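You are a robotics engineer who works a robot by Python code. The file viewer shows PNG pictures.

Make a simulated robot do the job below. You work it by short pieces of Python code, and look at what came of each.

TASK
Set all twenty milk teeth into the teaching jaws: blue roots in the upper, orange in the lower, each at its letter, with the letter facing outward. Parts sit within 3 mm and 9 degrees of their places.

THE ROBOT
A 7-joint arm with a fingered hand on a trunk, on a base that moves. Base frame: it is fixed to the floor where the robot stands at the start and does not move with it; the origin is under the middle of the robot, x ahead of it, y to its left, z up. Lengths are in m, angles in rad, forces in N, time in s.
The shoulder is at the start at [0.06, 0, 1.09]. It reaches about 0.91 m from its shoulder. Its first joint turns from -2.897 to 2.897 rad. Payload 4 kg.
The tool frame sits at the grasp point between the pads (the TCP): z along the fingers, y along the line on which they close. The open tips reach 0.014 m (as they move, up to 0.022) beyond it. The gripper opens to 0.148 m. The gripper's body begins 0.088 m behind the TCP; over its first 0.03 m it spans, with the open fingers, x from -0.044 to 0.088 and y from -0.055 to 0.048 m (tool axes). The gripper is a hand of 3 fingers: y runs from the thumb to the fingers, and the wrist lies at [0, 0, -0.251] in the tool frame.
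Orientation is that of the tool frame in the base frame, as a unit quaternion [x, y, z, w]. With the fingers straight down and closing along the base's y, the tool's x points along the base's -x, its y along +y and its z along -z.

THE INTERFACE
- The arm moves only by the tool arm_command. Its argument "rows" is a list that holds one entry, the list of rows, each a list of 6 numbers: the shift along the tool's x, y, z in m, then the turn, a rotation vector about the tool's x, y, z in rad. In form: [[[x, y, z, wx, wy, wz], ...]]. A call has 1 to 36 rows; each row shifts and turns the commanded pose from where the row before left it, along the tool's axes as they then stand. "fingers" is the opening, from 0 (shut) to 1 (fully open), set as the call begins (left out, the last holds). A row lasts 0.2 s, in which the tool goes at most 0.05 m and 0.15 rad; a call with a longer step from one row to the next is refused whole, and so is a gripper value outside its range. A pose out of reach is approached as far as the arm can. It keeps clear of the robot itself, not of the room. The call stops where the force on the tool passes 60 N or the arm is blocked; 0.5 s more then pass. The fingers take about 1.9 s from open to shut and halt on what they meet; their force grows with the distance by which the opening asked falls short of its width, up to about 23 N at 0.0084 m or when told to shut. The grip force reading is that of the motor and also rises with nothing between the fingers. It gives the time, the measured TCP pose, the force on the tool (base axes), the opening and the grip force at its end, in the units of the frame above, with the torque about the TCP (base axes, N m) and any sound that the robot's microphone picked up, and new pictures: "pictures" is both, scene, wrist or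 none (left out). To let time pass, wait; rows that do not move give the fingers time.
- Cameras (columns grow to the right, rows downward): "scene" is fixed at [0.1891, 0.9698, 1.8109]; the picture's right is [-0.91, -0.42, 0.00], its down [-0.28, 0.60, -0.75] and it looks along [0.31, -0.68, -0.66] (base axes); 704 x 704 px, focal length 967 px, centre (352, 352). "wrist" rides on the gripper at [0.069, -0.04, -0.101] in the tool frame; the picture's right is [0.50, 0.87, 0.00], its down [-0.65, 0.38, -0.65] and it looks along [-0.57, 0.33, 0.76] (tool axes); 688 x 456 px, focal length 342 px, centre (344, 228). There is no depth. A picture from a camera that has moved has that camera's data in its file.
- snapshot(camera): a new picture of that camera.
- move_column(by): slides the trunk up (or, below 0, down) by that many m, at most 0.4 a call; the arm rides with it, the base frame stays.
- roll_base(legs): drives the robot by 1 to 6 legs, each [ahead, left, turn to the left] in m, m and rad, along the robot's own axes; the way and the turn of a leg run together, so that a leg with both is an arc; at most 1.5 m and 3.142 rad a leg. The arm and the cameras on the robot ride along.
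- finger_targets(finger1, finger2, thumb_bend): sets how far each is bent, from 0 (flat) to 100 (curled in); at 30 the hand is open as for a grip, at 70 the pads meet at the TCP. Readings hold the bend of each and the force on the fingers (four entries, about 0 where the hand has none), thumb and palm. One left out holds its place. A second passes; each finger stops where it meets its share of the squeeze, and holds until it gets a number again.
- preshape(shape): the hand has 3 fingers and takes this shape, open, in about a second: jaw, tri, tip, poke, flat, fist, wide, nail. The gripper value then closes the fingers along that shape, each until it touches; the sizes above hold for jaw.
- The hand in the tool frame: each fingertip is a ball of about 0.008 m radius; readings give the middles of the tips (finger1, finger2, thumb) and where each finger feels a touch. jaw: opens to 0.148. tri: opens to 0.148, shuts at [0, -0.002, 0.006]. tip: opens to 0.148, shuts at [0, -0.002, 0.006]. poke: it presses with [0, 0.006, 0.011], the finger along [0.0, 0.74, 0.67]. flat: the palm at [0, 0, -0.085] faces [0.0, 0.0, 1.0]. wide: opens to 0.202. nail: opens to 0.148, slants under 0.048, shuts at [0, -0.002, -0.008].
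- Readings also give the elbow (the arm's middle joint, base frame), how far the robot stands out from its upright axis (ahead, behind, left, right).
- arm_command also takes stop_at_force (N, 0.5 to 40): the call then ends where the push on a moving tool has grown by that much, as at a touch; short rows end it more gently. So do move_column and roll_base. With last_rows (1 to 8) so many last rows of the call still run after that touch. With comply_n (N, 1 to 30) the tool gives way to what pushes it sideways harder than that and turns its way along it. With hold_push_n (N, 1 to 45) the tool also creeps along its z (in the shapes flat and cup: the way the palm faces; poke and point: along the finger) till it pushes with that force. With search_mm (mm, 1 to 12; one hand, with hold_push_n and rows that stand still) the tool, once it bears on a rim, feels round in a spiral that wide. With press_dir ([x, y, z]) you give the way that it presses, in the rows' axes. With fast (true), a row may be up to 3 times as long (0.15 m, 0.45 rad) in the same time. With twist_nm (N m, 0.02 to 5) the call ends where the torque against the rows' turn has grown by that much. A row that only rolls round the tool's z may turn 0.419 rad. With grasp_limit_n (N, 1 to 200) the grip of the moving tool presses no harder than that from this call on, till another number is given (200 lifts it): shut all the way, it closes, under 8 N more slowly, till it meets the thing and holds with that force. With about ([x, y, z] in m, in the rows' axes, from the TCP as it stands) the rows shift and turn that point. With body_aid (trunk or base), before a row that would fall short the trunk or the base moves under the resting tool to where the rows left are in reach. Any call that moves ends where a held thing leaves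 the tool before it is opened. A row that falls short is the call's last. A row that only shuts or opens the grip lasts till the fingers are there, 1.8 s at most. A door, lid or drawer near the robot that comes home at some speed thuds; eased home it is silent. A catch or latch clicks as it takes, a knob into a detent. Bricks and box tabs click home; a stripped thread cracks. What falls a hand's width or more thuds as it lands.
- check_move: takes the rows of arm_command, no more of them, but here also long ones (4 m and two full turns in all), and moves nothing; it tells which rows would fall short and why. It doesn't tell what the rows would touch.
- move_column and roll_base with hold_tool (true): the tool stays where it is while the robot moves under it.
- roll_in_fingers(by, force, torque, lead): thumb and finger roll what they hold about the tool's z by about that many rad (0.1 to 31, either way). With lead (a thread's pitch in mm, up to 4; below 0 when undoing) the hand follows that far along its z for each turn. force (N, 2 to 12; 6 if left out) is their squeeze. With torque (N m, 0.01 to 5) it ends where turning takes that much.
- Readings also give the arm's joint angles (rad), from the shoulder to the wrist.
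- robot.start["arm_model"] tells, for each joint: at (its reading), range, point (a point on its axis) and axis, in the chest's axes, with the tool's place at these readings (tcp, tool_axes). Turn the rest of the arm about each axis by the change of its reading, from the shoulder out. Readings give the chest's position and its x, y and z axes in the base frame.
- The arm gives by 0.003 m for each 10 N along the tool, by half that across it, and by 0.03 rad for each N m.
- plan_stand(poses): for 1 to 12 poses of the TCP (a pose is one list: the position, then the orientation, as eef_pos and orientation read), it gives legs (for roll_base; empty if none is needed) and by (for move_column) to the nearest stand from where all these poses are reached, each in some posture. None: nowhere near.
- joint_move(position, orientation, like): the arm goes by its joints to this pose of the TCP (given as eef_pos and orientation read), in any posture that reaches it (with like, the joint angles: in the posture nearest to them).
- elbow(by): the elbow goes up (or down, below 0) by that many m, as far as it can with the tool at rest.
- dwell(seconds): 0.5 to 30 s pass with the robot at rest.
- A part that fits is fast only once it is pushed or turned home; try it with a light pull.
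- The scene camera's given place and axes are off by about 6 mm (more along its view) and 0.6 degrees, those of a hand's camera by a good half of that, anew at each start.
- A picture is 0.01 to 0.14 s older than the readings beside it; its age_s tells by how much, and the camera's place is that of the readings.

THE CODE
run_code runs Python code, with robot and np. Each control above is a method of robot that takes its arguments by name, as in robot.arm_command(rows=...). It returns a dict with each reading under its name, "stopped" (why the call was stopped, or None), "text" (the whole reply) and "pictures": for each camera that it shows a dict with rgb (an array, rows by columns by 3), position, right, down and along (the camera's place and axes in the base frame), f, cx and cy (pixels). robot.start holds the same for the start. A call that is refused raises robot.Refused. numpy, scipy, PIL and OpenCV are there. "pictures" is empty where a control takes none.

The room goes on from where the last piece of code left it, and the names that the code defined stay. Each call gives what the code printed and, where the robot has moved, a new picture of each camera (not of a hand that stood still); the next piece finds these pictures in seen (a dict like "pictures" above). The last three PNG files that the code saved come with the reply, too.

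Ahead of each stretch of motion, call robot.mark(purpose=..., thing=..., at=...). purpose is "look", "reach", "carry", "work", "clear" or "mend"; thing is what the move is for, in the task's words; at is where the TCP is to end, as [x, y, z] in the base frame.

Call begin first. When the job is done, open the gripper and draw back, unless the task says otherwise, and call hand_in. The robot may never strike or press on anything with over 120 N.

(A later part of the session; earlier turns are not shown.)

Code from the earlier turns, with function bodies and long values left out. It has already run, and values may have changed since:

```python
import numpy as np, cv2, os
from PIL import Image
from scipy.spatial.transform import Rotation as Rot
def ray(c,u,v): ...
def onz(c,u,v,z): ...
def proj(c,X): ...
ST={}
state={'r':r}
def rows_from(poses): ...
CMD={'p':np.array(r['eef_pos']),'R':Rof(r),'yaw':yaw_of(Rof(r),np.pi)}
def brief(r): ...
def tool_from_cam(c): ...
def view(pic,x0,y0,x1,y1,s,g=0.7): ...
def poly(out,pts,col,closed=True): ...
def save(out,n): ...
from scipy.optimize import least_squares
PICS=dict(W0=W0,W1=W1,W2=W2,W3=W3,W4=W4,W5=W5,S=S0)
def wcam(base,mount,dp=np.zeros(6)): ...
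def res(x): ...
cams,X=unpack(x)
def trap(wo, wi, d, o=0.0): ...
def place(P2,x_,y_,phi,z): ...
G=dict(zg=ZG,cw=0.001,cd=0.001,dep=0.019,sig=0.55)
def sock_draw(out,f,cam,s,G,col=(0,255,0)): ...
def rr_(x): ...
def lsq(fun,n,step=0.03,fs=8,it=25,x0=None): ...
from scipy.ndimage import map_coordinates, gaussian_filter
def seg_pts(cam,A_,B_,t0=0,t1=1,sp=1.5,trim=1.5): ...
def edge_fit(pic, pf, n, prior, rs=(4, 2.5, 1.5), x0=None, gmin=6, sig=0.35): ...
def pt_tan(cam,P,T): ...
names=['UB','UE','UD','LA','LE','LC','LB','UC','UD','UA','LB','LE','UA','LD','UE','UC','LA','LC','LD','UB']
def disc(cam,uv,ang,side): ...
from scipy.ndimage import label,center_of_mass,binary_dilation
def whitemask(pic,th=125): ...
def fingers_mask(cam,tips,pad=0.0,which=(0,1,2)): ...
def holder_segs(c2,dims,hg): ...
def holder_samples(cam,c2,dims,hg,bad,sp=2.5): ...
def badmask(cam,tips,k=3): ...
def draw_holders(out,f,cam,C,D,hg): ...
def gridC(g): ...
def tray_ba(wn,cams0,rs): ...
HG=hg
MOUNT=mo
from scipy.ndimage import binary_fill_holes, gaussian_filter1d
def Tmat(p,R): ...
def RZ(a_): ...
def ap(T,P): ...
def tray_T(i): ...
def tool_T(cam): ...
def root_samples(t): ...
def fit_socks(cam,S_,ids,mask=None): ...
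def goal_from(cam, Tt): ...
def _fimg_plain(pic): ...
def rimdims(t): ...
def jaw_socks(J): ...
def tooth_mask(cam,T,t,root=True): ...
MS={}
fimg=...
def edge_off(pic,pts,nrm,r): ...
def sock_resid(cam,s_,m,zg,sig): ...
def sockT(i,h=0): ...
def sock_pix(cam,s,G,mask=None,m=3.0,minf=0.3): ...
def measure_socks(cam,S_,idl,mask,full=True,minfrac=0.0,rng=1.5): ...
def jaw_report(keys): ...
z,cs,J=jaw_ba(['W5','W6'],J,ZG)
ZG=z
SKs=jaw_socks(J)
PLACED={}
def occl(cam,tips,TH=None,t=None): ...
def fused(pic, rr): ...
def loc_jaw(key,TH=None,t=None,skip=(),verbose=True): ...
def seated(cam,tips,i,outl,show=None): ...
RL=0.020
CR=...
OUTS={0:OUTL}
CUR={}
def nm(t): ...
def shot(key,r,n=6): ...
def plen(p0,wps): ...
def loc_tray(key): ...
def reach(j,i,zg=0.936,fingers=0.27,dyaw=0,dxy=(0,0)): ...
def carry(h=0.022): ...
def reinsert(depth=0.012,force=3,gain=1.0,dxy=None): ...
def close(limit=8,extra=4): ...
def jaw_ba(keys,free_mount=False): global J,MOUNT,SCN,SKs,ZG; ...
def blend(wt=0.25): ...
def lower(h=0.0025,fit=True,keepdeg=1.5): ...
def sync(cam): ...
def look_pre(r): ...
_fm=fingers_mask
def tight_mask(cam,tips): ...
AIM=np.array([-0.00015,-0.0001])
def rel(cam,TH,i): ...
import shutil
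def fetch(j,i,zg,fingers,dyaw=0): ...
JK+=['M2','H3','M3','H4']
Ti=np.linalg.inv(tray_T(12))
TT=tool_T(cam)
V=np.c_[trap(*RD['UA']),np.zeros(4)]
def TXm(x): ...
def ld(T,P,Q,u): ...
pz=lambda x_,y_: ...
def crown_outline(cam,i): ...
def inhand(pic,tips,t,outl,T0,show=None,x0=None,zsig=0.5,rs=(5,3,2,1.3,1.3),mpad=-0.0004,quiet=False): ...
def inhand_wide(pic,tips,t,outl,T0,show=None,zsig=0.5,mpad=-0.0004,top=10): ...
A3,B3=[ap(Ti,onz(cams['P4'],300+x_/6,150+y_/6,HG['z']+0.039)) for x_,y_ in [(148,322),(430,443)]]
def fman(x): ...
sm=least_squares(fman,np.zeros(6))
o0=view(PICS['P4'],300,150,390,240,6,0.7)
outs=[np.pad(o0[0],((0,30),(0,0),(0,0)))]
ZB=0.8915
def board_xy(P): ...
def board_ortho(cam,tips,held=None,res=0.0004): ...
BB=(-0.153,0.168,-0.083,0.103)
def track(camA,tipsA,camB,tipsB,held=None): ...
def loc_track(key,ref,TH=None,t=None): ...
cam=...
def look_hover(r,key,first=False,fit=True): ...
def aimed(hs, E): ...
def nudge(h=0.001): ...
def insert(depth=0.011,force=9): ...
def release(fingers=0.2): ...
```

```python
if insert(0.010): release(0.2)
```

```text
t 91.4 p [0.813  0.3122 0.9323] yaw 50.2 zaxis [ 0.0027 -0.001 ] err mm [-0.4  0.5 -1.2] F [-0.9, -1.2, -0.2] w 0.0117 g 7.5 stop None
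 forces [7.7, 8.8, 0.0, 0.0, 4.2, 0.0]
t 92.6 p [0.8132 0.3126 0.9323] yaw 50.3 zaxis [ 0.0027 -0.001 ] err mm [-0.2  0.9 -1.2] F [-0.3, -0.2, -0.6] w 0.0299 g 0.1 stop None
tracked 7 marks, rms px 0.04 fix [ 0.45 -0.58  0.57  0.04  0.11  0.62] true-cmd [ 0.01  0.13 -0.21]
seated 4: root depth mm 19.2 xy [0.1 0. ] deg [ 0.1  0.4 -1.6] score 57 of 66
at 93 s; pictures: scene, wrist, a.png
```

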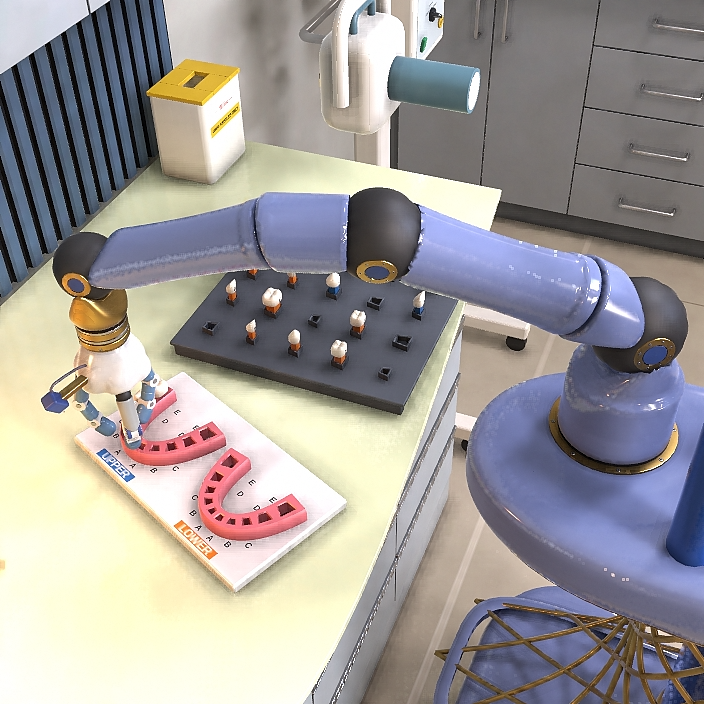

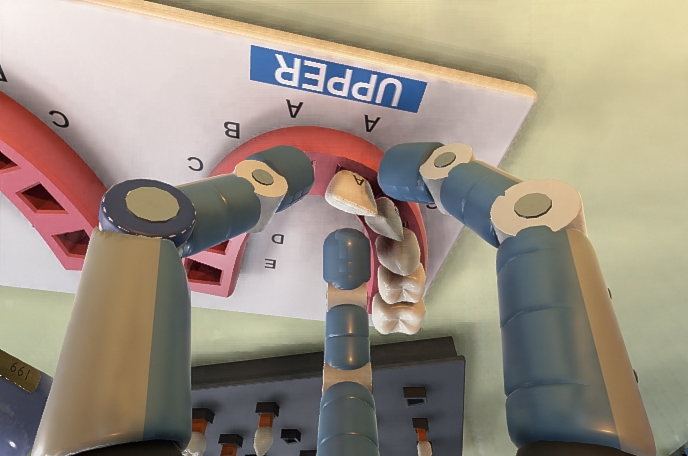

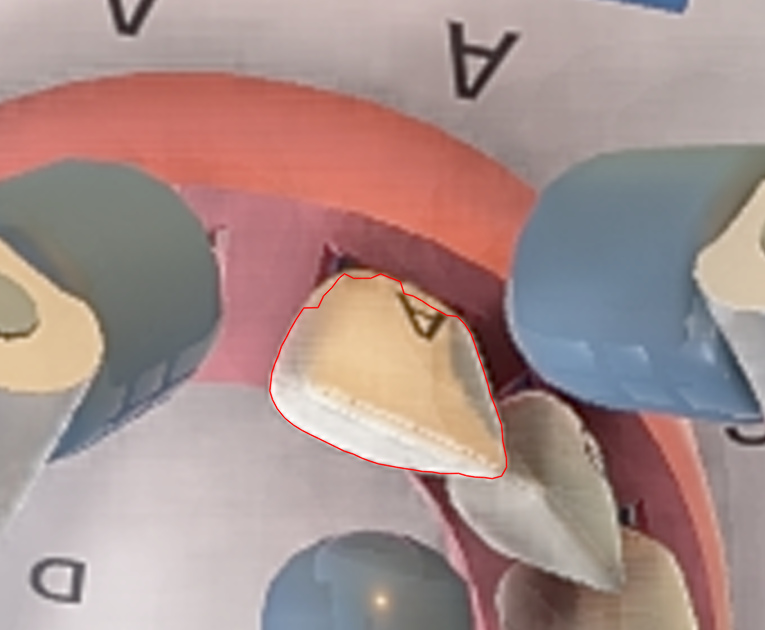

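```python
def fetch(j,i,zg,fingers,dyaw=0,dxy=(0.0004,0)):
    reach(j,i,zg=zg,fingers=fingers,dyaw=dyaw,dxy=dxy);im=Image.open('a.png').crop((170,70,630,620));im.save('pre.png')
    if np.linalg.norm(CUR['camP']['tp']-CUR['tgt'])>0.0045: print('too far off');return
    if close(): carry()
fetch(9,5,0.9345,0.225,dxy=(0.0006,0.003))
```

```text
t 97.3 p [ 0.5659 -0.0802  0.9348] yaw 181.9 zaxis [0.002 0.002] err mm [-1.2 -1.4  0.3] F [0.7, -0.4, -0.9] w 0.0331 g 0.1 stop None
tray fix [ 0.28 -0.36  0.29  0.05 -0.47 -0.8 ] true-cmd [-0.93 -1.82  0.22] score 289 of 415
hand - target mm [-0.93 -1.82  0.22] tips [[0.0223, 0.012, 0.0059], [-0.0216, 0.0127, 0.0058], [0.0008, -0.0235, 0.0058]]
t 98.8 p [ 0.5654 -0.0776  0.935 ] yaw 181.9 zaxis [0.002 0.002] err mm [-1.4  0.9  0.3] F [-0.5, -0.1, -0.9] w 0.0133 g 8.9 stop None
 forces [7.1, 7.2, 0.0, 0.0, 5.0, 0.0] tips [[0.0133, 0.007, 0.0057], [-0.013, 0.0053, 0.0064], [0.0007, -0.0142, 0.0061]] touch [[0.0081, 0.0062, 0.0054], [-0.0058, 0.0054, 0.006], [0.0002, -0.0079, 0.0037]]
t 103.3 p [0.792  0.3193 0.9686] yaw 85.2 zaxis [-0.0029 -0.0027] err mm [0.9 1.7 2.6] F [0.1, 0.1, -0.1] w 0.0119 g 7.6 stop None
  next best by 23: [ 2.4  0.7 -0.4 -1.8  5.5  3.4]
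in hand: shift mm [ 2.38  0.71 -0.08] turn deg [1.4 5.2 0.3] score 77 of 108 root at [-0.95  1.17 32.78]
jaw fix [-0.7   0.32  0.46 -0.02  0.46 -0.13] true-cmd [-0.1   1.47  2.48] 5(-0.0,0.0) 6(0.0,-0.0) 7(-0.1,0.0) 8(-0.1,-0.0) 9(0.0,-0.1) 10(0.1,0.1)
 target socket seen at [0.02 0.02 0.21] part 0.87
root off aim mm [ 1.51  1.91 24.51] deg [1.8 5.3 0.5]
at 103 s; pictures: scene, wrist, pre.png, a.png
```

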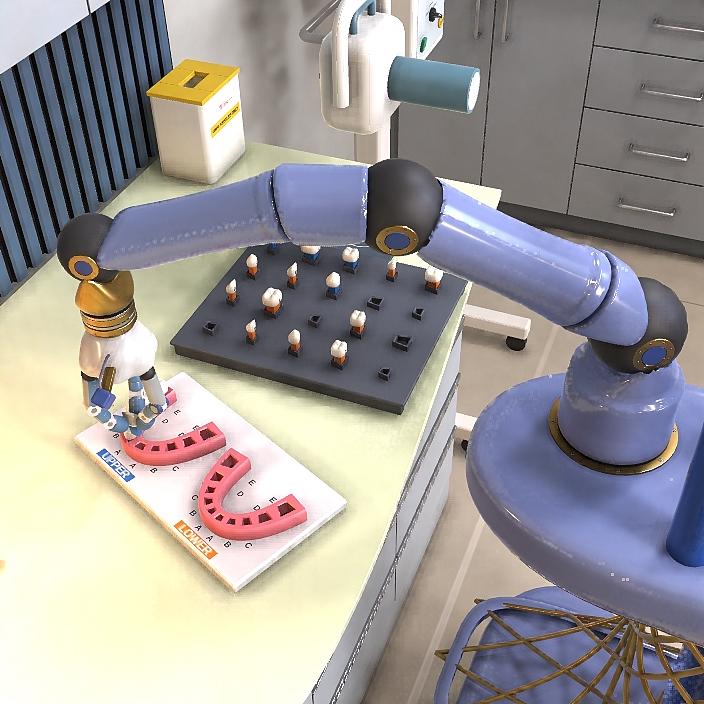

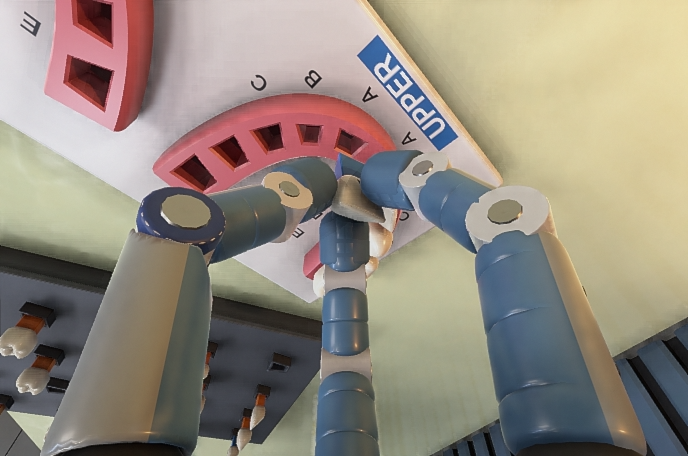

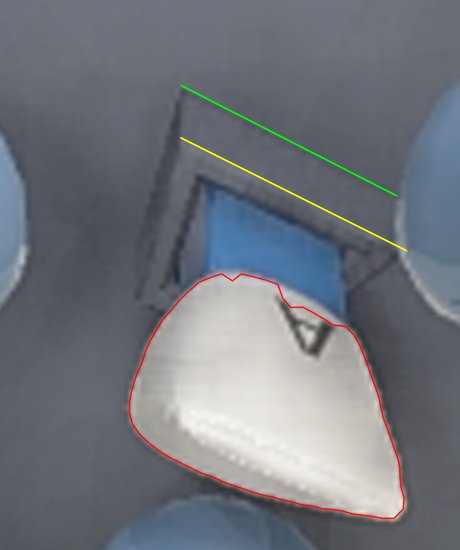

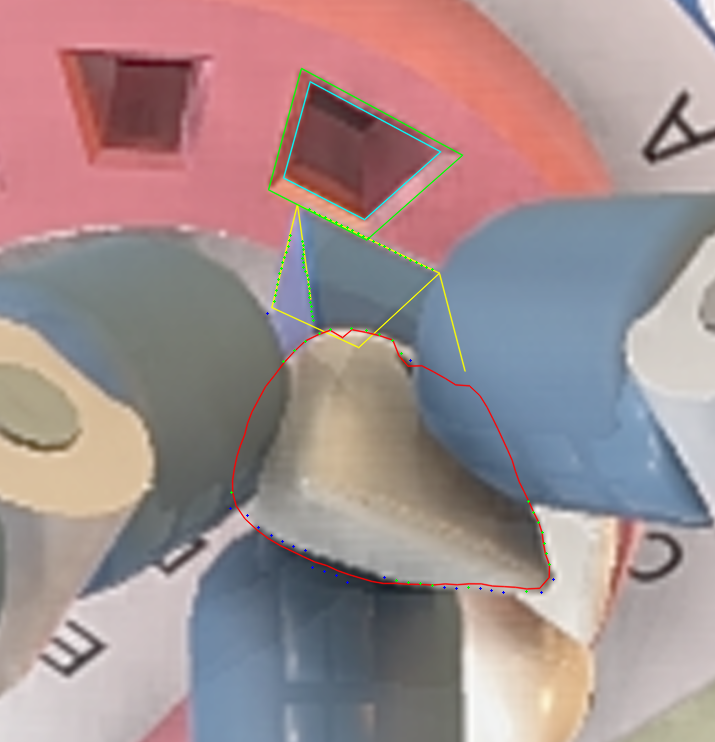

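```python
print(state['r'].get('touch'))
lower(h=0.003,keepdeg=2.0);blend(0.4)
if np.linalg.norm(CUR['E'][:2,3])>0.0009: shutil.move('a.png','b.png');nudge()
```

```text
[[0.0077, 0.0069, 0.0059], [-0.0063, 0.0062, 0.0073], [-0.0001, -0.007, 0.0045]]
t 104.7 p [0.7934 0.3163 0.9443] yaw 84.8 zaxis [0.025  0.0526] err mm [ 1.5  0.6 -2.7] F [-0.3, 0.1, -0.1] w 0.012 g 8.1 stop None
in hand: shift mm [ 2.18  0.59 -0.24] turn deg [1.8 3.8 0.1] score 77 of 102 root at [-0.48  1.12 32.99]
tracked 6 marks, rms px 0.03 fix [-0.15 -0.3   0.54 -0.03 -0.08 -0.12] true-cmd [ 1.09 -0.35 -2.14]
root off aim mm [-0.16 -1.07  0.86] deg [0.6 2.  0.1]
root off aim mm [ 0.03 -1.05  0.79] deg [0.6 2.  0.1]
t 105.3 p [0.791  0.3154 0.945 ] yaw 84.7 zaxis [0.0307 0.0523] err mm [-0.9 -0.1  0.2] F [0.8, 0.3, 0.0] w 0.012 g 7.9 stop None
tracked 6 marks, rms px 0.02 fix [ 0.52  0.63  0.23  0.12 -0.14 -0.02] true-cmd [-0.77  0.4   0.44]
root off aim mm [0.4  0.79 1.23] deg [0.5 1.9 0.1]
at 105 s; pictures: scene, wrist, b.png, a.png
```

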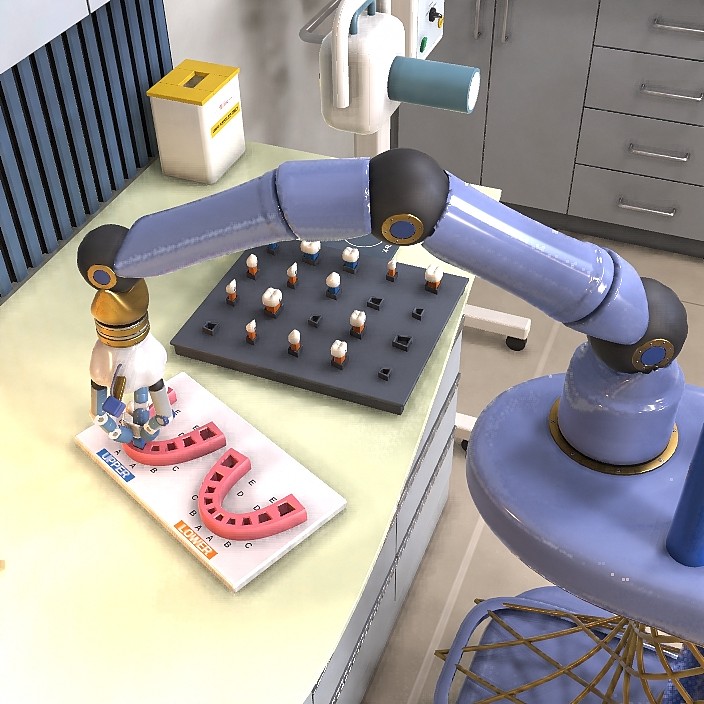

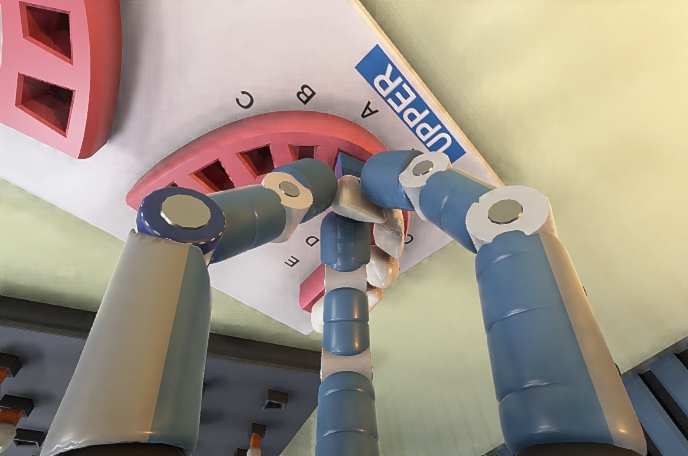

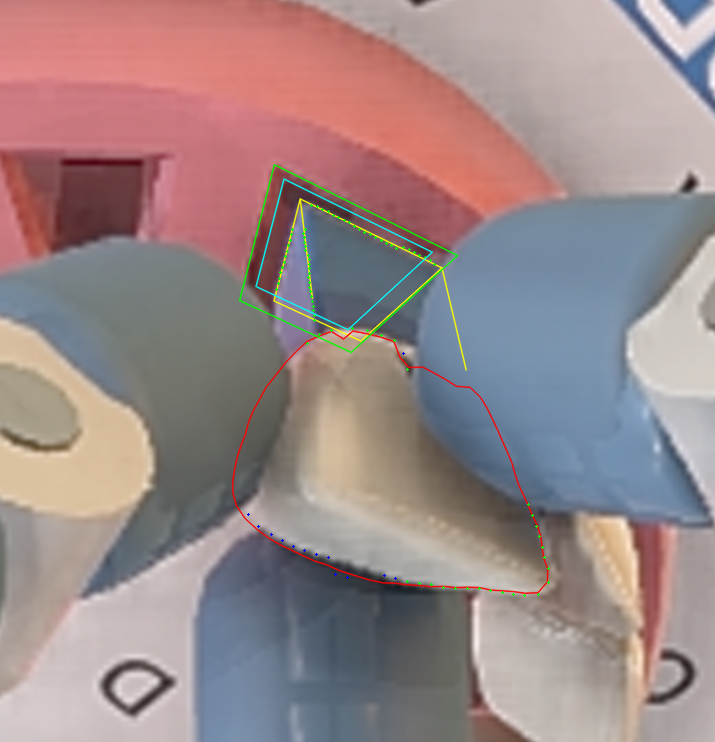

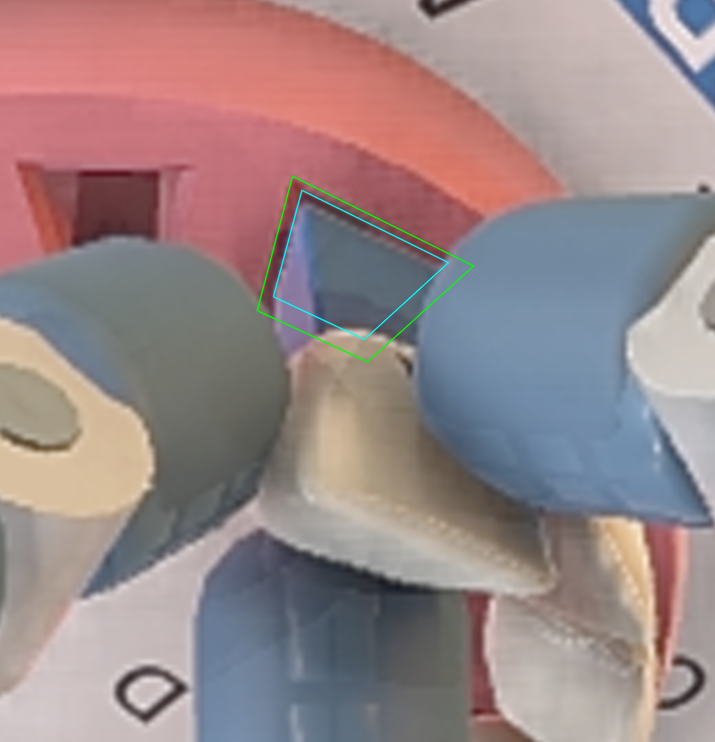

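```python
if insert(0.010): release(0.19)
```

```text
t 107.0 p [0.7926 0.3146 0.9339] yaw 84.8 zaxis [0.0265 0.054 ] err mm [ 0.7 -0.8 -0.1] F [-0.5, -0.5, 0.0] w 0.012 g 7.7 stop None
 forces [9.2, 9.5, 0.0, 0.0, 3.5, 0.0]
t 108.2 p [0.7927 0.3147 0.9335] yaw 84.7 zaxis [0.0279 0.0525] err mm [ 0.8 -0.7 -0.5] F [0.3, 0.0, -0.1] w 0.0276 g 0.1 stop None
tracked 4 marks, rms px 0.06 fix [-0.03  0.57  0.09  0.07 -0.05 -0.32] true-cmd [ 0.84  0.1  -1.16]
seated 5: root depth mm 19.9 xy [0.1 0. ] deg [ 0.   0.4 -0.3] score 45 of 70
at 108 s; pictures: scene, wrist, a.png
```

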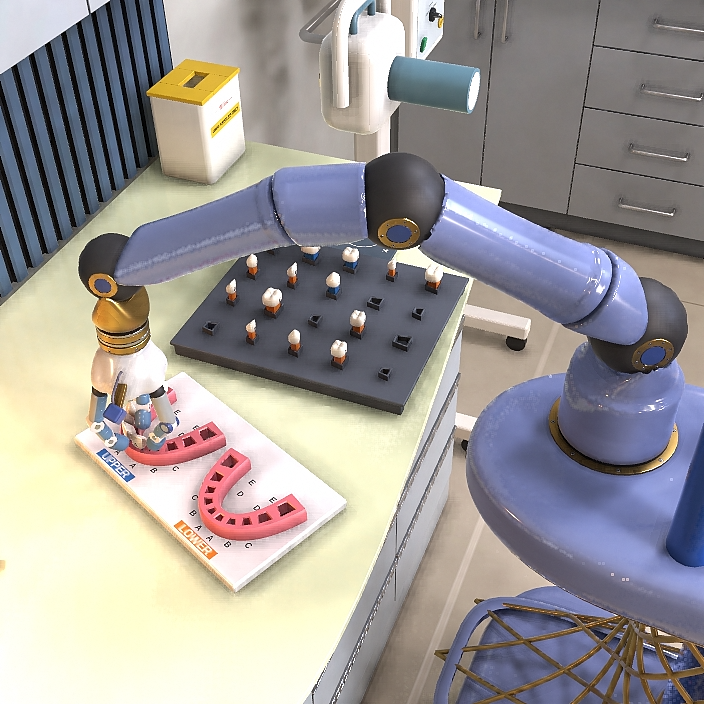

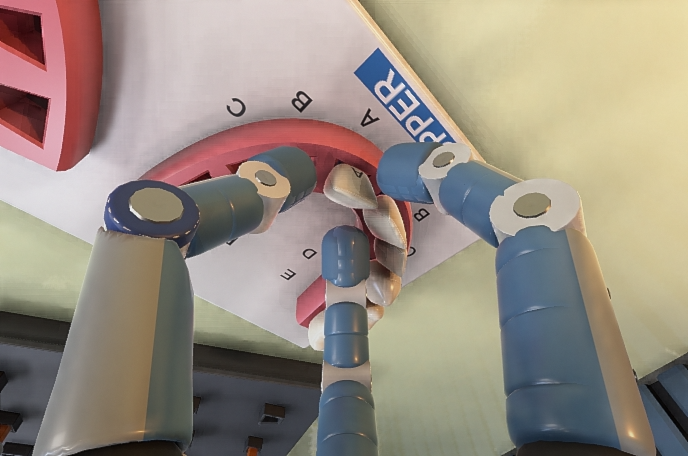

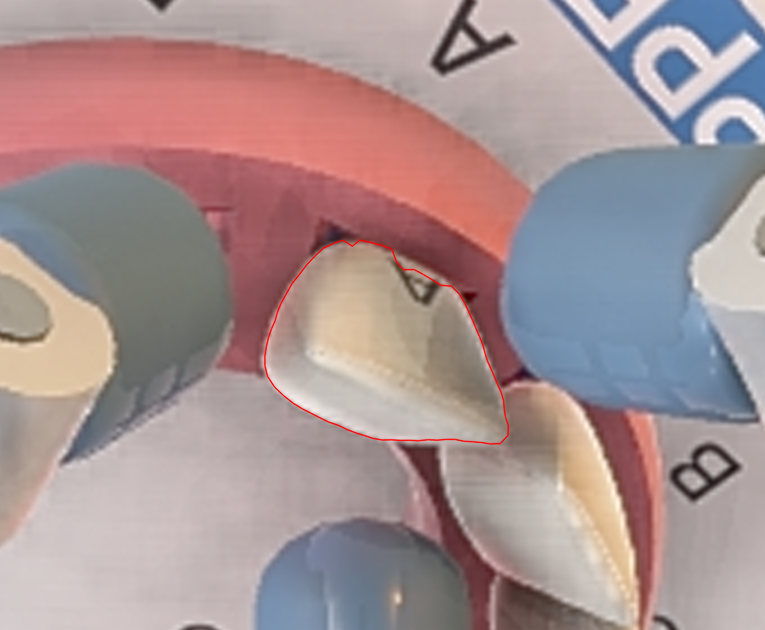

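```python
CR['UB'][2]=0.017
fetch(0,6,0.934,0.2,dxy=(0.0002,0.0005))
```

```text
t 112.2 p [ 0.8403 -0.1367  0.9341] yaw 182.3 zaxis [-0.0039 -0.0041] err mm [-1.5 -1.   0.1] F [-0.3, 0.3, 0.0] w 0.0291 g 0.1 stop None
tray fix [ 0.01  0.65  0.04 -0.98 -0.06 -1.01] true-cmd [-1.4  -0.67 -0.33] score 157 of 229
hand - target mm [-1.4  -0.67 -0.33] tips [[0.0188, 0.0111, 0.0062], [-0.0199, 0.0117, 0.0054], [0.0004, -0.0233, 0.0064]]
t 113.5 p [ 0.8429 -0.135   0.9349] yaw 182.2 zaxis [-0.0019 -0.004 ] err mm [1.4 0.4 1.2] F [1.1, 0.3, 0.6] w 0.0107 g 8.2 stop None
 forces [6.8, 6.9, 0.0, 0.0, 6.4, 0.0] tips [[0.0119, 0.0056, 0.0046], [-0.0108, 0.0054, 0.0054], [-0.0009, -0.0123, 0.0059]] touch [[0.0077, 0.0052, 0.0061], [-0.006, 0.0048, 0.0065], [0.0002, -0.0062, 0.0051]]
t 117.9 p [0.7753 0.315  0.9653] yaw 112.3 zaxis [-0.0028 -0.0005] err mm [1.5 1.4 0.3] F [0.6, 0.0, 0.2] w 0.0115 g 8.1 stop None
  next best by 4: [ 0.9 -0.6  0.2  2.7  1.1  3.1]
in hand: shift mm [ 0.78 -0.64  0.01] turn deg [2.  1.  4.2] score 68 of 97 root at [-0.31  0.04 31.74]
jaw fix [-0.26  0.07 -0.04  0.07  0.03  0.13] true-cmd [1.39 0.55 0.16] 6(0.0,0.0) 7(-0.1,-0.0) 8(-0.0,0.0) 9(0.0,-0.0)
 target socket seen at [-0.02 -0.   -0.34] part 0.94
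root off aim mm [ 0.34 -1.11 22.19] deg [2.  1.1 4.2]
at 118 s; pictures: scene, wrist, pre.png, a.png
```

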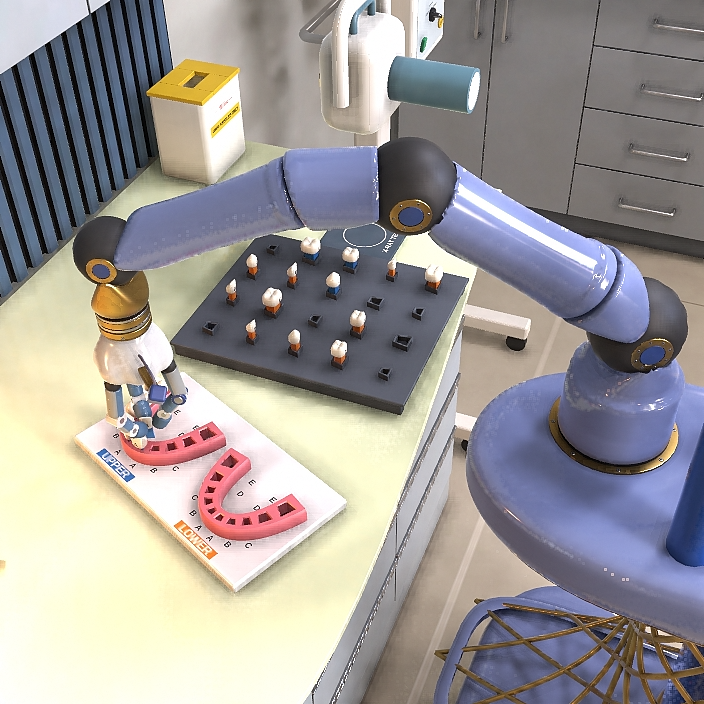

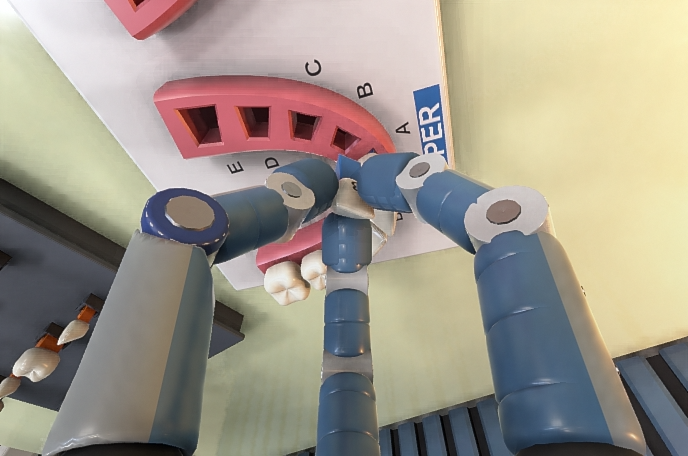

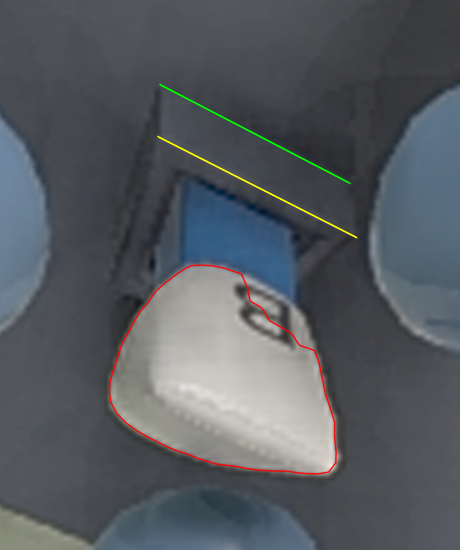

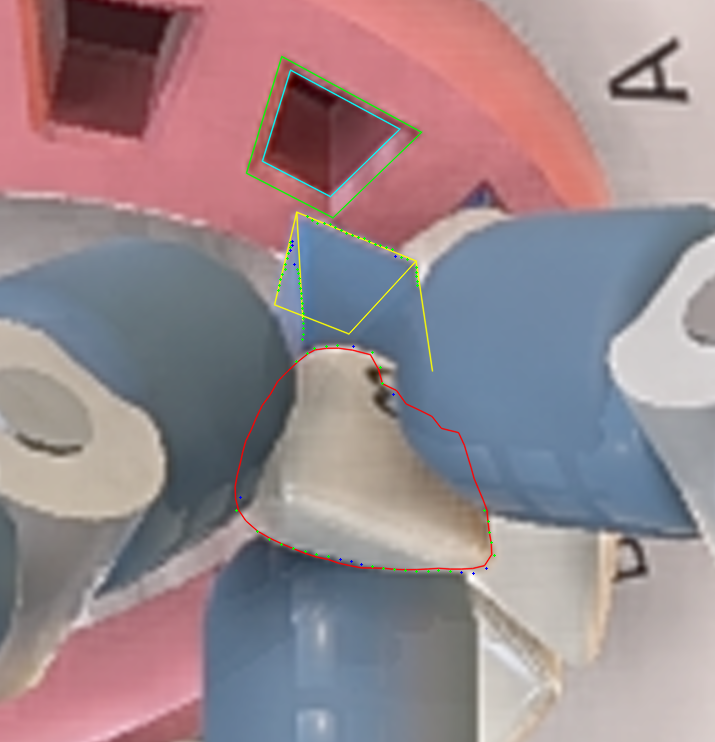

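```python
def insert(depth=0.011,force=9):
    i=CUR['i'];E=CUR['E'];h=E[2,3];hs=list(np.linspace(h,0,4 if np.linalg.norm(E[:2,3])>0.0008 else 3)[1:])+list(np.linspace(0,-depth,int(np.ceil(depth/0.0035))+1)[1:])
    ps,yw=aimed(hs,E);robot.mark(purpose="carry",thing=nm(CUR['t'])+' into its socket',at=ps[-1][0].round(4).tolist())
    r=robot.arm_command(rows=[rows_from([(CMD['p'],CMD['R'])]+ps)],stop_at_force=force);CMD.update(p=ps[-1][0].copy(),R=ps[-1][1],yaw=np.radians(yw));state['r']=r;brief(r)
    print(' forces',r['finger forces'])
    if r['stopped']: look_hover(r,'X%d'%i,fit=False);return False
    return True
def setin(depth,fingers,keepdeg=2.0):
    lower(h=0.0045,keepdeg=keepdeg);d=np.linalg.norm(CUR['TH2'][:3,3]-CUR['TH'][:3,3]);Image.open('a.png').crop((150,120,600,640)).save('mouth.png');os.remove('a.png');blend(0.4)
    if d>0.0013 or np.linalg.norm(CUR['E'][:2,3])>0.0025 or CUR['E'][2,3]<0.0012: print('check by eye',d);return
    if insert(depth): release(fingers)
setin(0.010,0.19)
```

```text
t 119.2 p [0.7739 0.3134 0.9478] yaw 107.8 zaxis [0.0028 0.0004] err mm [-0.1  0.   0.3] F [0.4, 0.1, 0.5] w 0.0118 g 8.3 stop None
in hand: shift mm [ 0.84 -0.76  0.1 ] turn deg [2.5 0.7 3.9] score 69 of 98 root at [-0.11 -0.06 31.65]
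tracked 3 marks, rms px 0.02 fix [ 0.14  0.84 -0.05  0.15 -0.02  0.05] true-cmd [-0.55  0.22  0.51]
root off aim mm [0.55 0.52 5.01] deg [ 1.7  1.  -0.1]
root off aim mm [0.63 0.55 5.04] deg [ 1.7  1.  -0.1]
t 120.9 p [0.7743 0.3134 0.933 ] yaw 108.0 zaxis [0.0028 0.0004] err mm [0.1 0.2 0.1] F [-0.5, -0.3, -0.1] w 0.0119 g 7.8 stop None
 forces [7.5, 7.7, 0.1, 0.0, 6.0, 0.0]
t 122.2 p [0.7744 0.3134 0.9331] yaw 108.0 zaxis [0.0028 0.0004] err mm [0.2 0.2 0.2] F [0.1, 0.0, -0.1] w 0.0287 g 0.1 stop None
few features 2
jaw fix [-0.07 -0.31  0.25 -0.09  0.06  0.06] true-cmd [ 0.71 -0.37 -0.6 ] 9(-0.2,0.2)
seated 6: root depth mm 18.7 xy [0. 0.] deg [-0.2 -0.1 -0.1] score 50 of 61
at 122 s; pictures: scene, wrist, mouth.png, a.png
```

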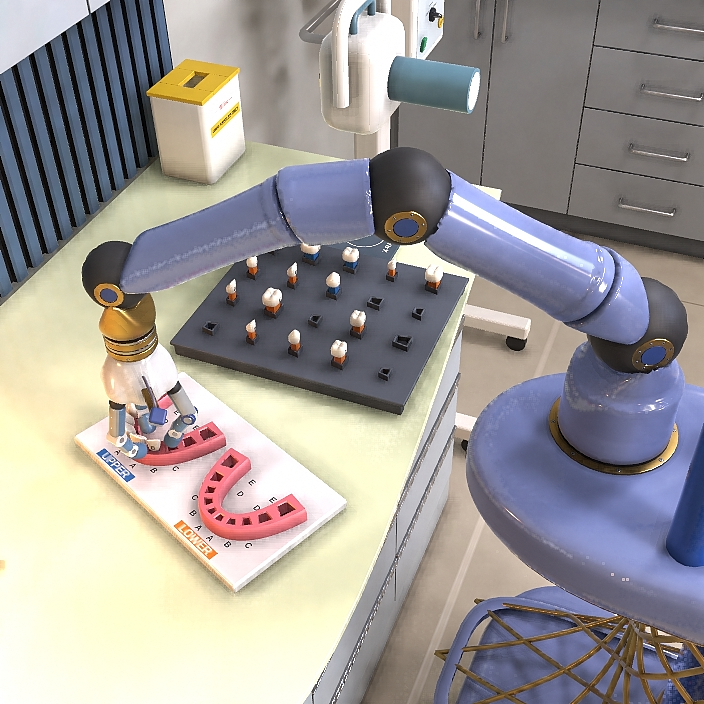

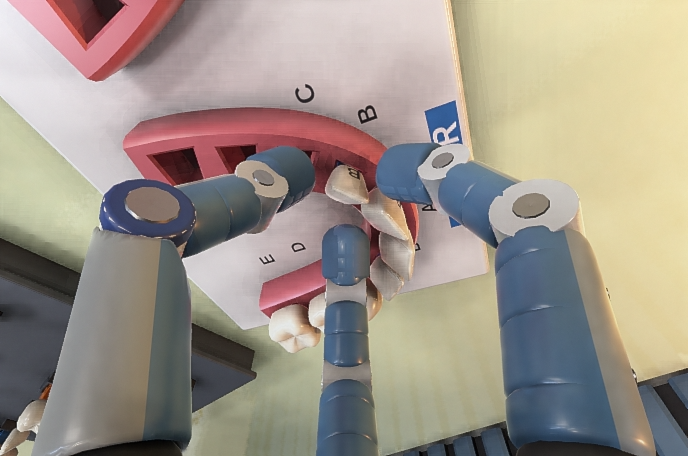

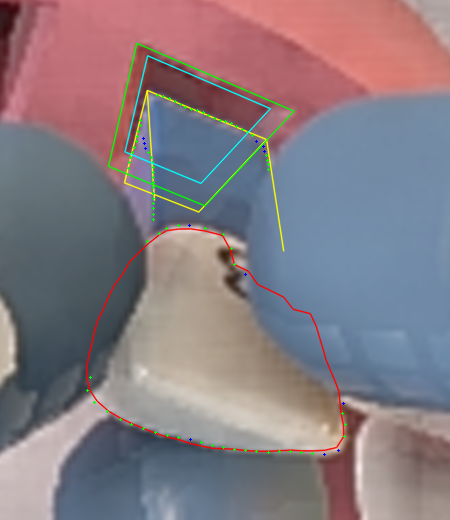

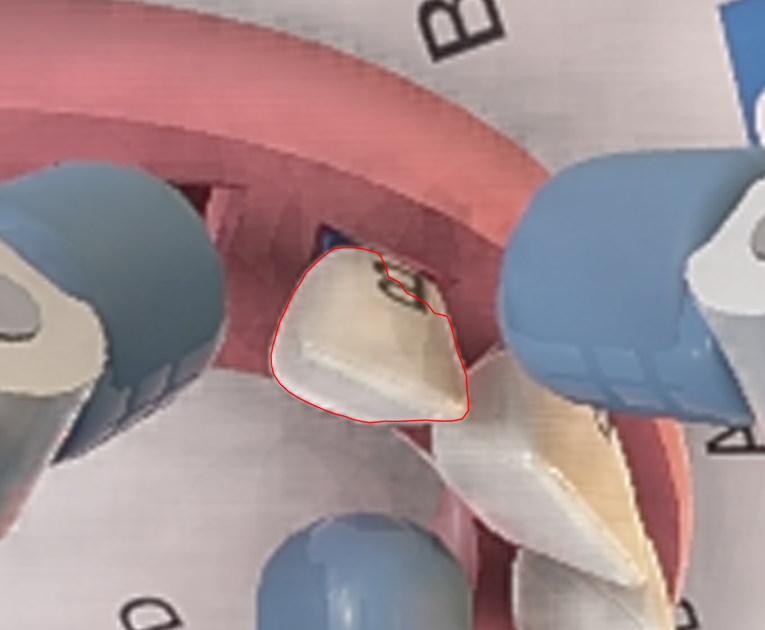

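```python
def track(camA,tipsA,camB,tipsB,held=None):
    A,ba,P=board_ortho(camA,tipsA,held);B,bb,_=board_ortho(camB,tipsB,held);hw=10;sr=8
    okm=cv2.erode((~ba&~bb).astype(np.uint8),np.ones((2*hw+1,2*hw+1),np.uint8))
    pts=cv2.goodFeaturesToTrack(A,40,0.08,14,mask=okm,blockSize=2*hw-5);out=[]
    for x_,y_ in ([] if pts is None else pts[:,0].astype(int)):
        T=A[y_-hw:y_+hw+1,x_-hw:x_+hw+1];W_=B[y_-hw-sr:y_+hw+sr+1,x_-hw-sr:x_+hw+sr+1]
        if T.std()<0.06 or W_.shape!=(2*(hw+sr)+1,)*2: continue
        C_=cv2.matchTemplate(W_,T,cv2.TM_CCOEFF_NORMED);a_,b_=np.unravel_index(C_.argmax(),C_.shape)
        if C_[a_,b_]<0.85 or min(a_,b_)==0 or max(a_,b_)==2*sr: continue
        q=C_[a_-1:a_+2,b_-1:b_+2].astype(float);g=np.array([q[2,1]-q[0,1],q[1,2]-q[1,0]])/2;hxy=(q[2,2]+q[0,0]-q[0,2]-q[2,0])/4
        Hh=np.array([[q[2,1]+q[0,1]-2*q[1,1],hxy],[hxy,q[1,2]+q[1,0]-2*q[1,1]]]);ev_=np.linalg.eigvalsh(-Hh)
        if ev_[0]<0.2*ev_[1]: continue
        dd=np.array([a_-sr,b_-sr])-np.linalg.solve(Hh,g);out.append((P[y_,x_],proj(camB,P[y_,x_]+np.r_[dd*0.0004,0])))
    return out
def loc_track(key,ref,TH=None,t=None):
    pic,rr=ST[key];x0=np.r_[fused(pic,rr),0,0,0];x=x0.copy();held=None if TH is None else (TH,t)
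    x0[3:]=Rot.from_matrix(cams[ref]['tR']@tool_from_cam(ST[ref][0])[1].T).as_rotvec()*1e3*0.5
    Sref=SKs.copy();idl=[]
    for i,m in MS[ref].items():
        if i in PLACED or (i==CUR['i'] and key[0]!='M'): continue
        if m[3]>0.8: Sref[i,:2]=np.mean([onz(cams[ref],*u,ZG)[:2] for u in m[2]],0);idl.append(i)
    for it in range(3):
        cam=wcam(pic,MOUNT,x*1e-3);F=track(cams[ref],ST[ref][1]['fingertips'],cam,rr['fingertips'],held) if it<2 else F
        M={} if (it==0 and len(F)>=2) else measure_socks(cam,Sref,idl,occl(cam,rr['fingertips'],TH,t),full=False,rng=(0.75 if len(F)>=2 or it else 1.875),minfrac=0.4)
        if len(F)+len(M)<1: print('nothing to track');return None
        X=np.array([q[0] for q in F]).reshape(-1,3);U=np.array([q[1] for q in F]).reshape(-1,2)
        def f(x):
            cam=wcam(pic,MOUNT,x*1e-3);e=np.concatenate([((proj(cam,X)-U)/0.12).ravel()]+[sock_resid(cam,Sref[i],m,ZG,0.15) for i,m in M.items()])
            return np.r_[np.sign(e)*np.sqrt(2*np.log1p(e*e/2)),(x[:3]-x0[:3])/0.55,(x[3:]-x0[3:])/1.0]
        x=least_squares(f,x).x
    cam=cams[key]=wcam(pic,MOUNT,x*1e-3);e=proj(cam,X)-U
    print('tracked',len(F),'marks rms %.2f'%(e.std() if len(F) else 0),' '.join('%d(%.1f,%.1f)'%(i,*(proj(cam,place(trap(*Sref[i][3:]),*Sref[i][:3],ZG))-m[2]).mean(0)) for i,m in M.items()),'fix',(x-x0)[:3].round(2),'true-cmd',((cam['tp']-CMD['p'])*1e3).round(2));return cam
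for k in ('M6','R6'): old=cams[k]['tp'].copy();cam=loc_track(k,'H6',*((CUR['TH'],'UB') if k=='M6' else ()));print(((cam['tp']-old)*1e3).round(2))
JK+=['H5','H6'];jaw_ba(JK)
fetch(7,7,0.9345,0.23,dxy=(0.0002,0.0005))
```

```text
tracked 5 marks rms 0.02 7(-0.1,0.0) 8(-0.0,-0.1) 9(-0.0,-0.0) fix [0.08 0.83 0.02] true-cmd [-1.51  0.74 15.72]
[-0.05 -0.01  0.07]
tracked 2 marks rms 0.04 9(-0.1,0.3) fix [-0.13 -0.35  0.21] true-cmd [-0.06 -0.03 -0.04]
[-0.06 -0.03 -0.04]
zg 0.9114 beta 68.60 cam mean [-0.    0.   -0.   -0.06  0.1  -0.02] sd [0.39 0.23 0.39 0.17 0.42 0.54] mount [0. 0. 0. 0. 0. 0.] socket change mm [ 0.24 -0.03] 0.4
t 125.7 p [ 0.7006 -0.0705  0.9348] yaw 182.1 zaxis [0. 0.] err mm [-2.6  0.5  0.3] F [0.6, 0.2, 0.0] w 0.0351 g 0.0 stop None
tray fix [ 0.54  0.05 -0.05 -1.57 -1.64 -1.32] true-cmd [-1.33  0.89  0.9 ] score 347 of 501
hand - target mm [-1.33  0.89  0.9 ] tips [[0.0222, 0.0129, 0.0067], [-0.0221, 0.0126, 0.0059], [-0.0002, -0.0247, 0.0052]]
t 127.2 p [ 0.7033 -0.0698  0.9361] yaw 182.1 zaxis [0. 0.] err mm [0.4 0.9 1.6] F [0.0, 0.5, -0.6] w 0.0179 g 7.2 stop None
 forces [6.5, 6.8, 0.1, 0.0, 5.7, 0.0] tips [[0.0141, 0.0081, 0.005], [-0.0132, 0.0068, 0.0053], [0.0, -0.0159, 0.005]] touch [[0.0082, 0.0055, 0.0056], [-0.0083, 0.0048, 0.0061], [-0.0001, -0.0101, 0.0031]]
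t 131.2 p [0.7581 0.3015 0.965 ] yaw 129.8 zaxis [0. 0.] err mm [ 1.4 -1.2 -1. ] F [-0.2, 0.3, -0.3] w 0.0179 g 7.8 stop None
in hand: shift mm [ 1.03  0.52 -0.24] turn deg [ 1.6  2.6 -0.1] score 92 of 133 root at [-0.64 -1.08 32.8 ]
jaw fix [ 0.92  1.41  0.2   0.3  -0.17  0.29] true-cmd [ 2.21  0.08 -1.04] 7(0.1,0.1) 8(0.0,-0.0) 9(-0.1,0.0)
 target socket seen at [-0.04 -0.03 -0.52] part 0.82
root off aim mm [-1.32 -0.38 20.75] deg [ 1.6  2.5 -0.2]
at 131 s; pictures: scene, wrist, pre.png, a.png
```

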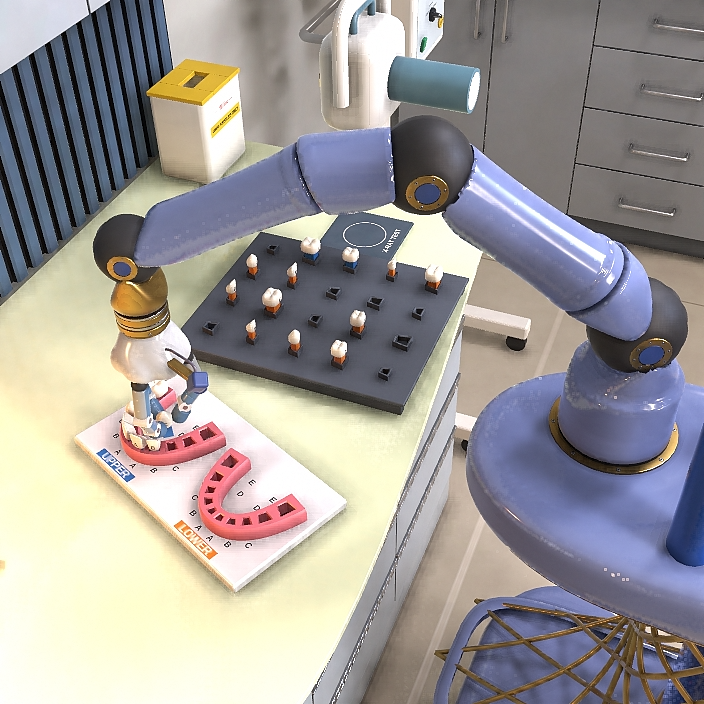

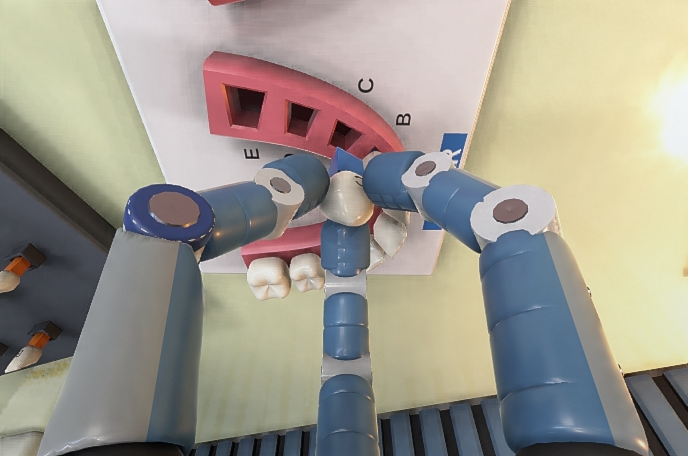

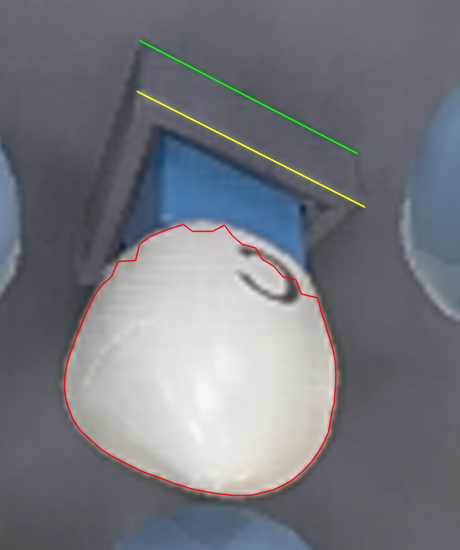

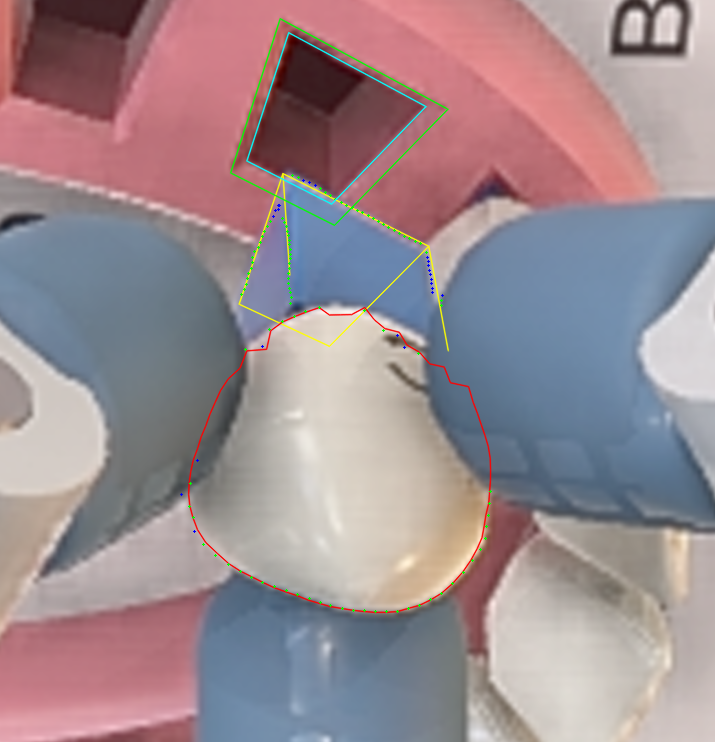

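```python
setin(0.012,0.22)
```

```text
t 132.5 p [0.756  0.3037 0.9497] yaw 130.3 zaxis [-0.0058  0.0159] err mm [-1.6  0.6  1. ] F [-0.3, -0.5, 0.0] w 0.0179 g 7.9 stop None
in hand: shift mm [ 0.87  0.64 -0.32] turn deg [ 1.3  2.2 -1.5] score 97 of 136 root at [-0.62 -1.08 32.89]
tracked 0 marks rms 0.00 8(-0.0,-0.0) 9(0.0,-0.0) fix [-0.12  0.63 -0.33] true-cmd [-1.27  0.24  0.37]
root off aim mm [1.22 1.07 4.87] deg [1.3 1.6 0.3]
root off aim mm [1.23 1.07 4.83] deg [1.3 1.6 0.3]
t 134.2 p [0.7588 0.302  0.9323] yaw 130.3 zaxis [-0.0058  0.0159] err mm [ 0.8 -1.1  0.1] F [1.1, -0.4, -0.2] w 0.0189 g 8.0 stop None
 forces [6.8, 7.1, 0.0, 0.0, 6.0, 0.0]
t 135.6 p [0.7588 0.3018 0.9312] yaw 130.3 zaxis [-0.0058  0.0159] err mm [ 0.8 -1.3 -1. ] F [-0.3, -0.3, -0.5] w 0.0323 g 0.0 stop None
tracked 0 marks rms 0.00 9(0.1,-0.0) fix [ 0.15  0.37 -0.13] true-cmd [ 0.49 -1.14 -0.9 ]
seated 7: root depth mm 19.7 xy [-0.1  0.1] deg [ 0.3 -0.9  0.9] score 58 of 69
at 136 s; pictures: scene, wrist, mouth.png, a.png
```

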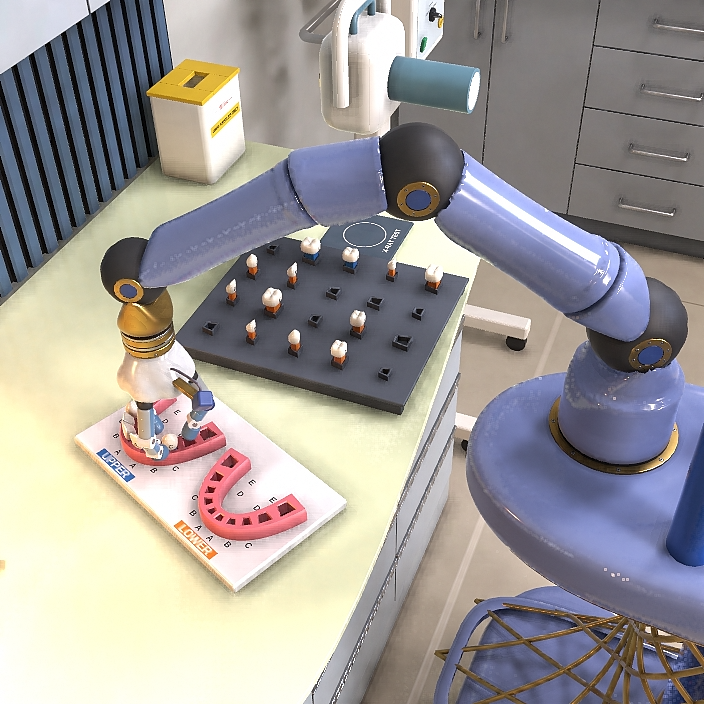

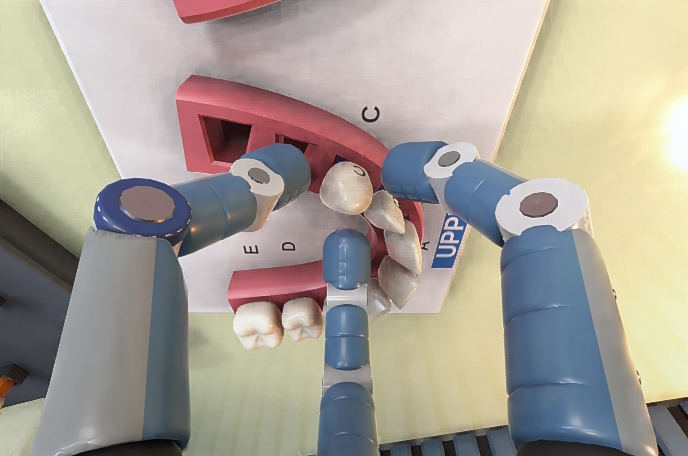

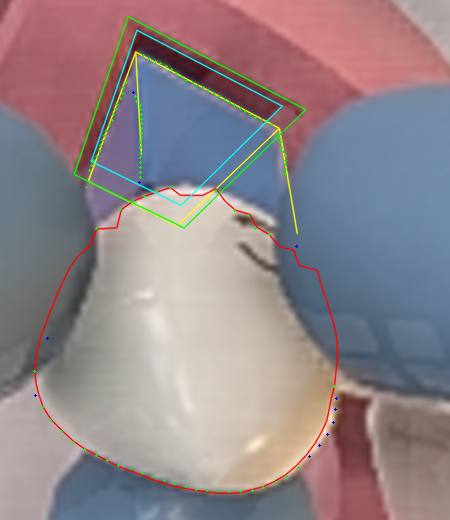

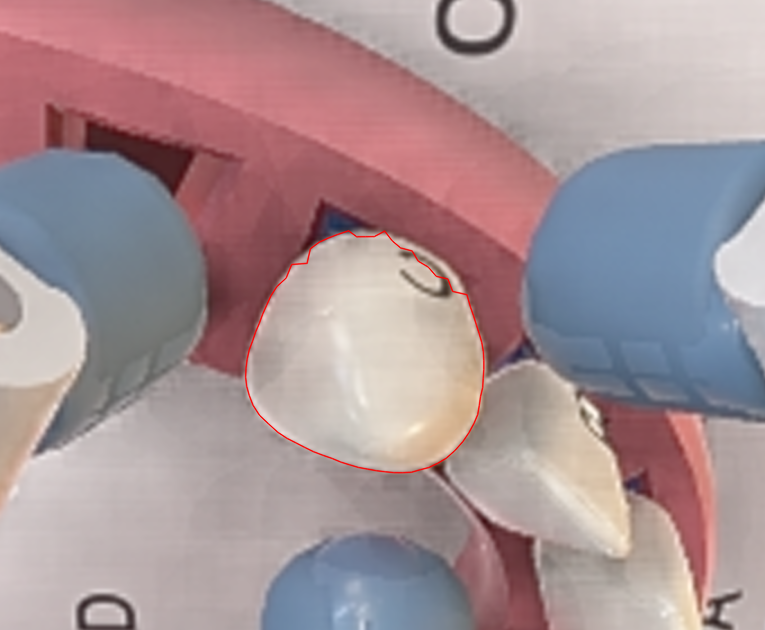

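```python
outs=[]
for k in ('H7','M7'):
    A,ba,P=board_ortho(cams[k],ST[k][1]['fingertips'],(CUR['TH'],'UC'));im=np.clip(128+A*200,0,255).astype(np.uint8);im=np.stack([im,im*~ba,im*~ba],-1).astype(np.uint8);outs.append(im[350:900,120:600])
save(np.hstack(outs),'a.png')
print(cams['H7']['tp'],cams['M7']['tp'])
```

```text
[0.7589 0.3028 0.9649] [0.7563 0.3033 0.949 ]
at 136 s; pictures: a.png
```

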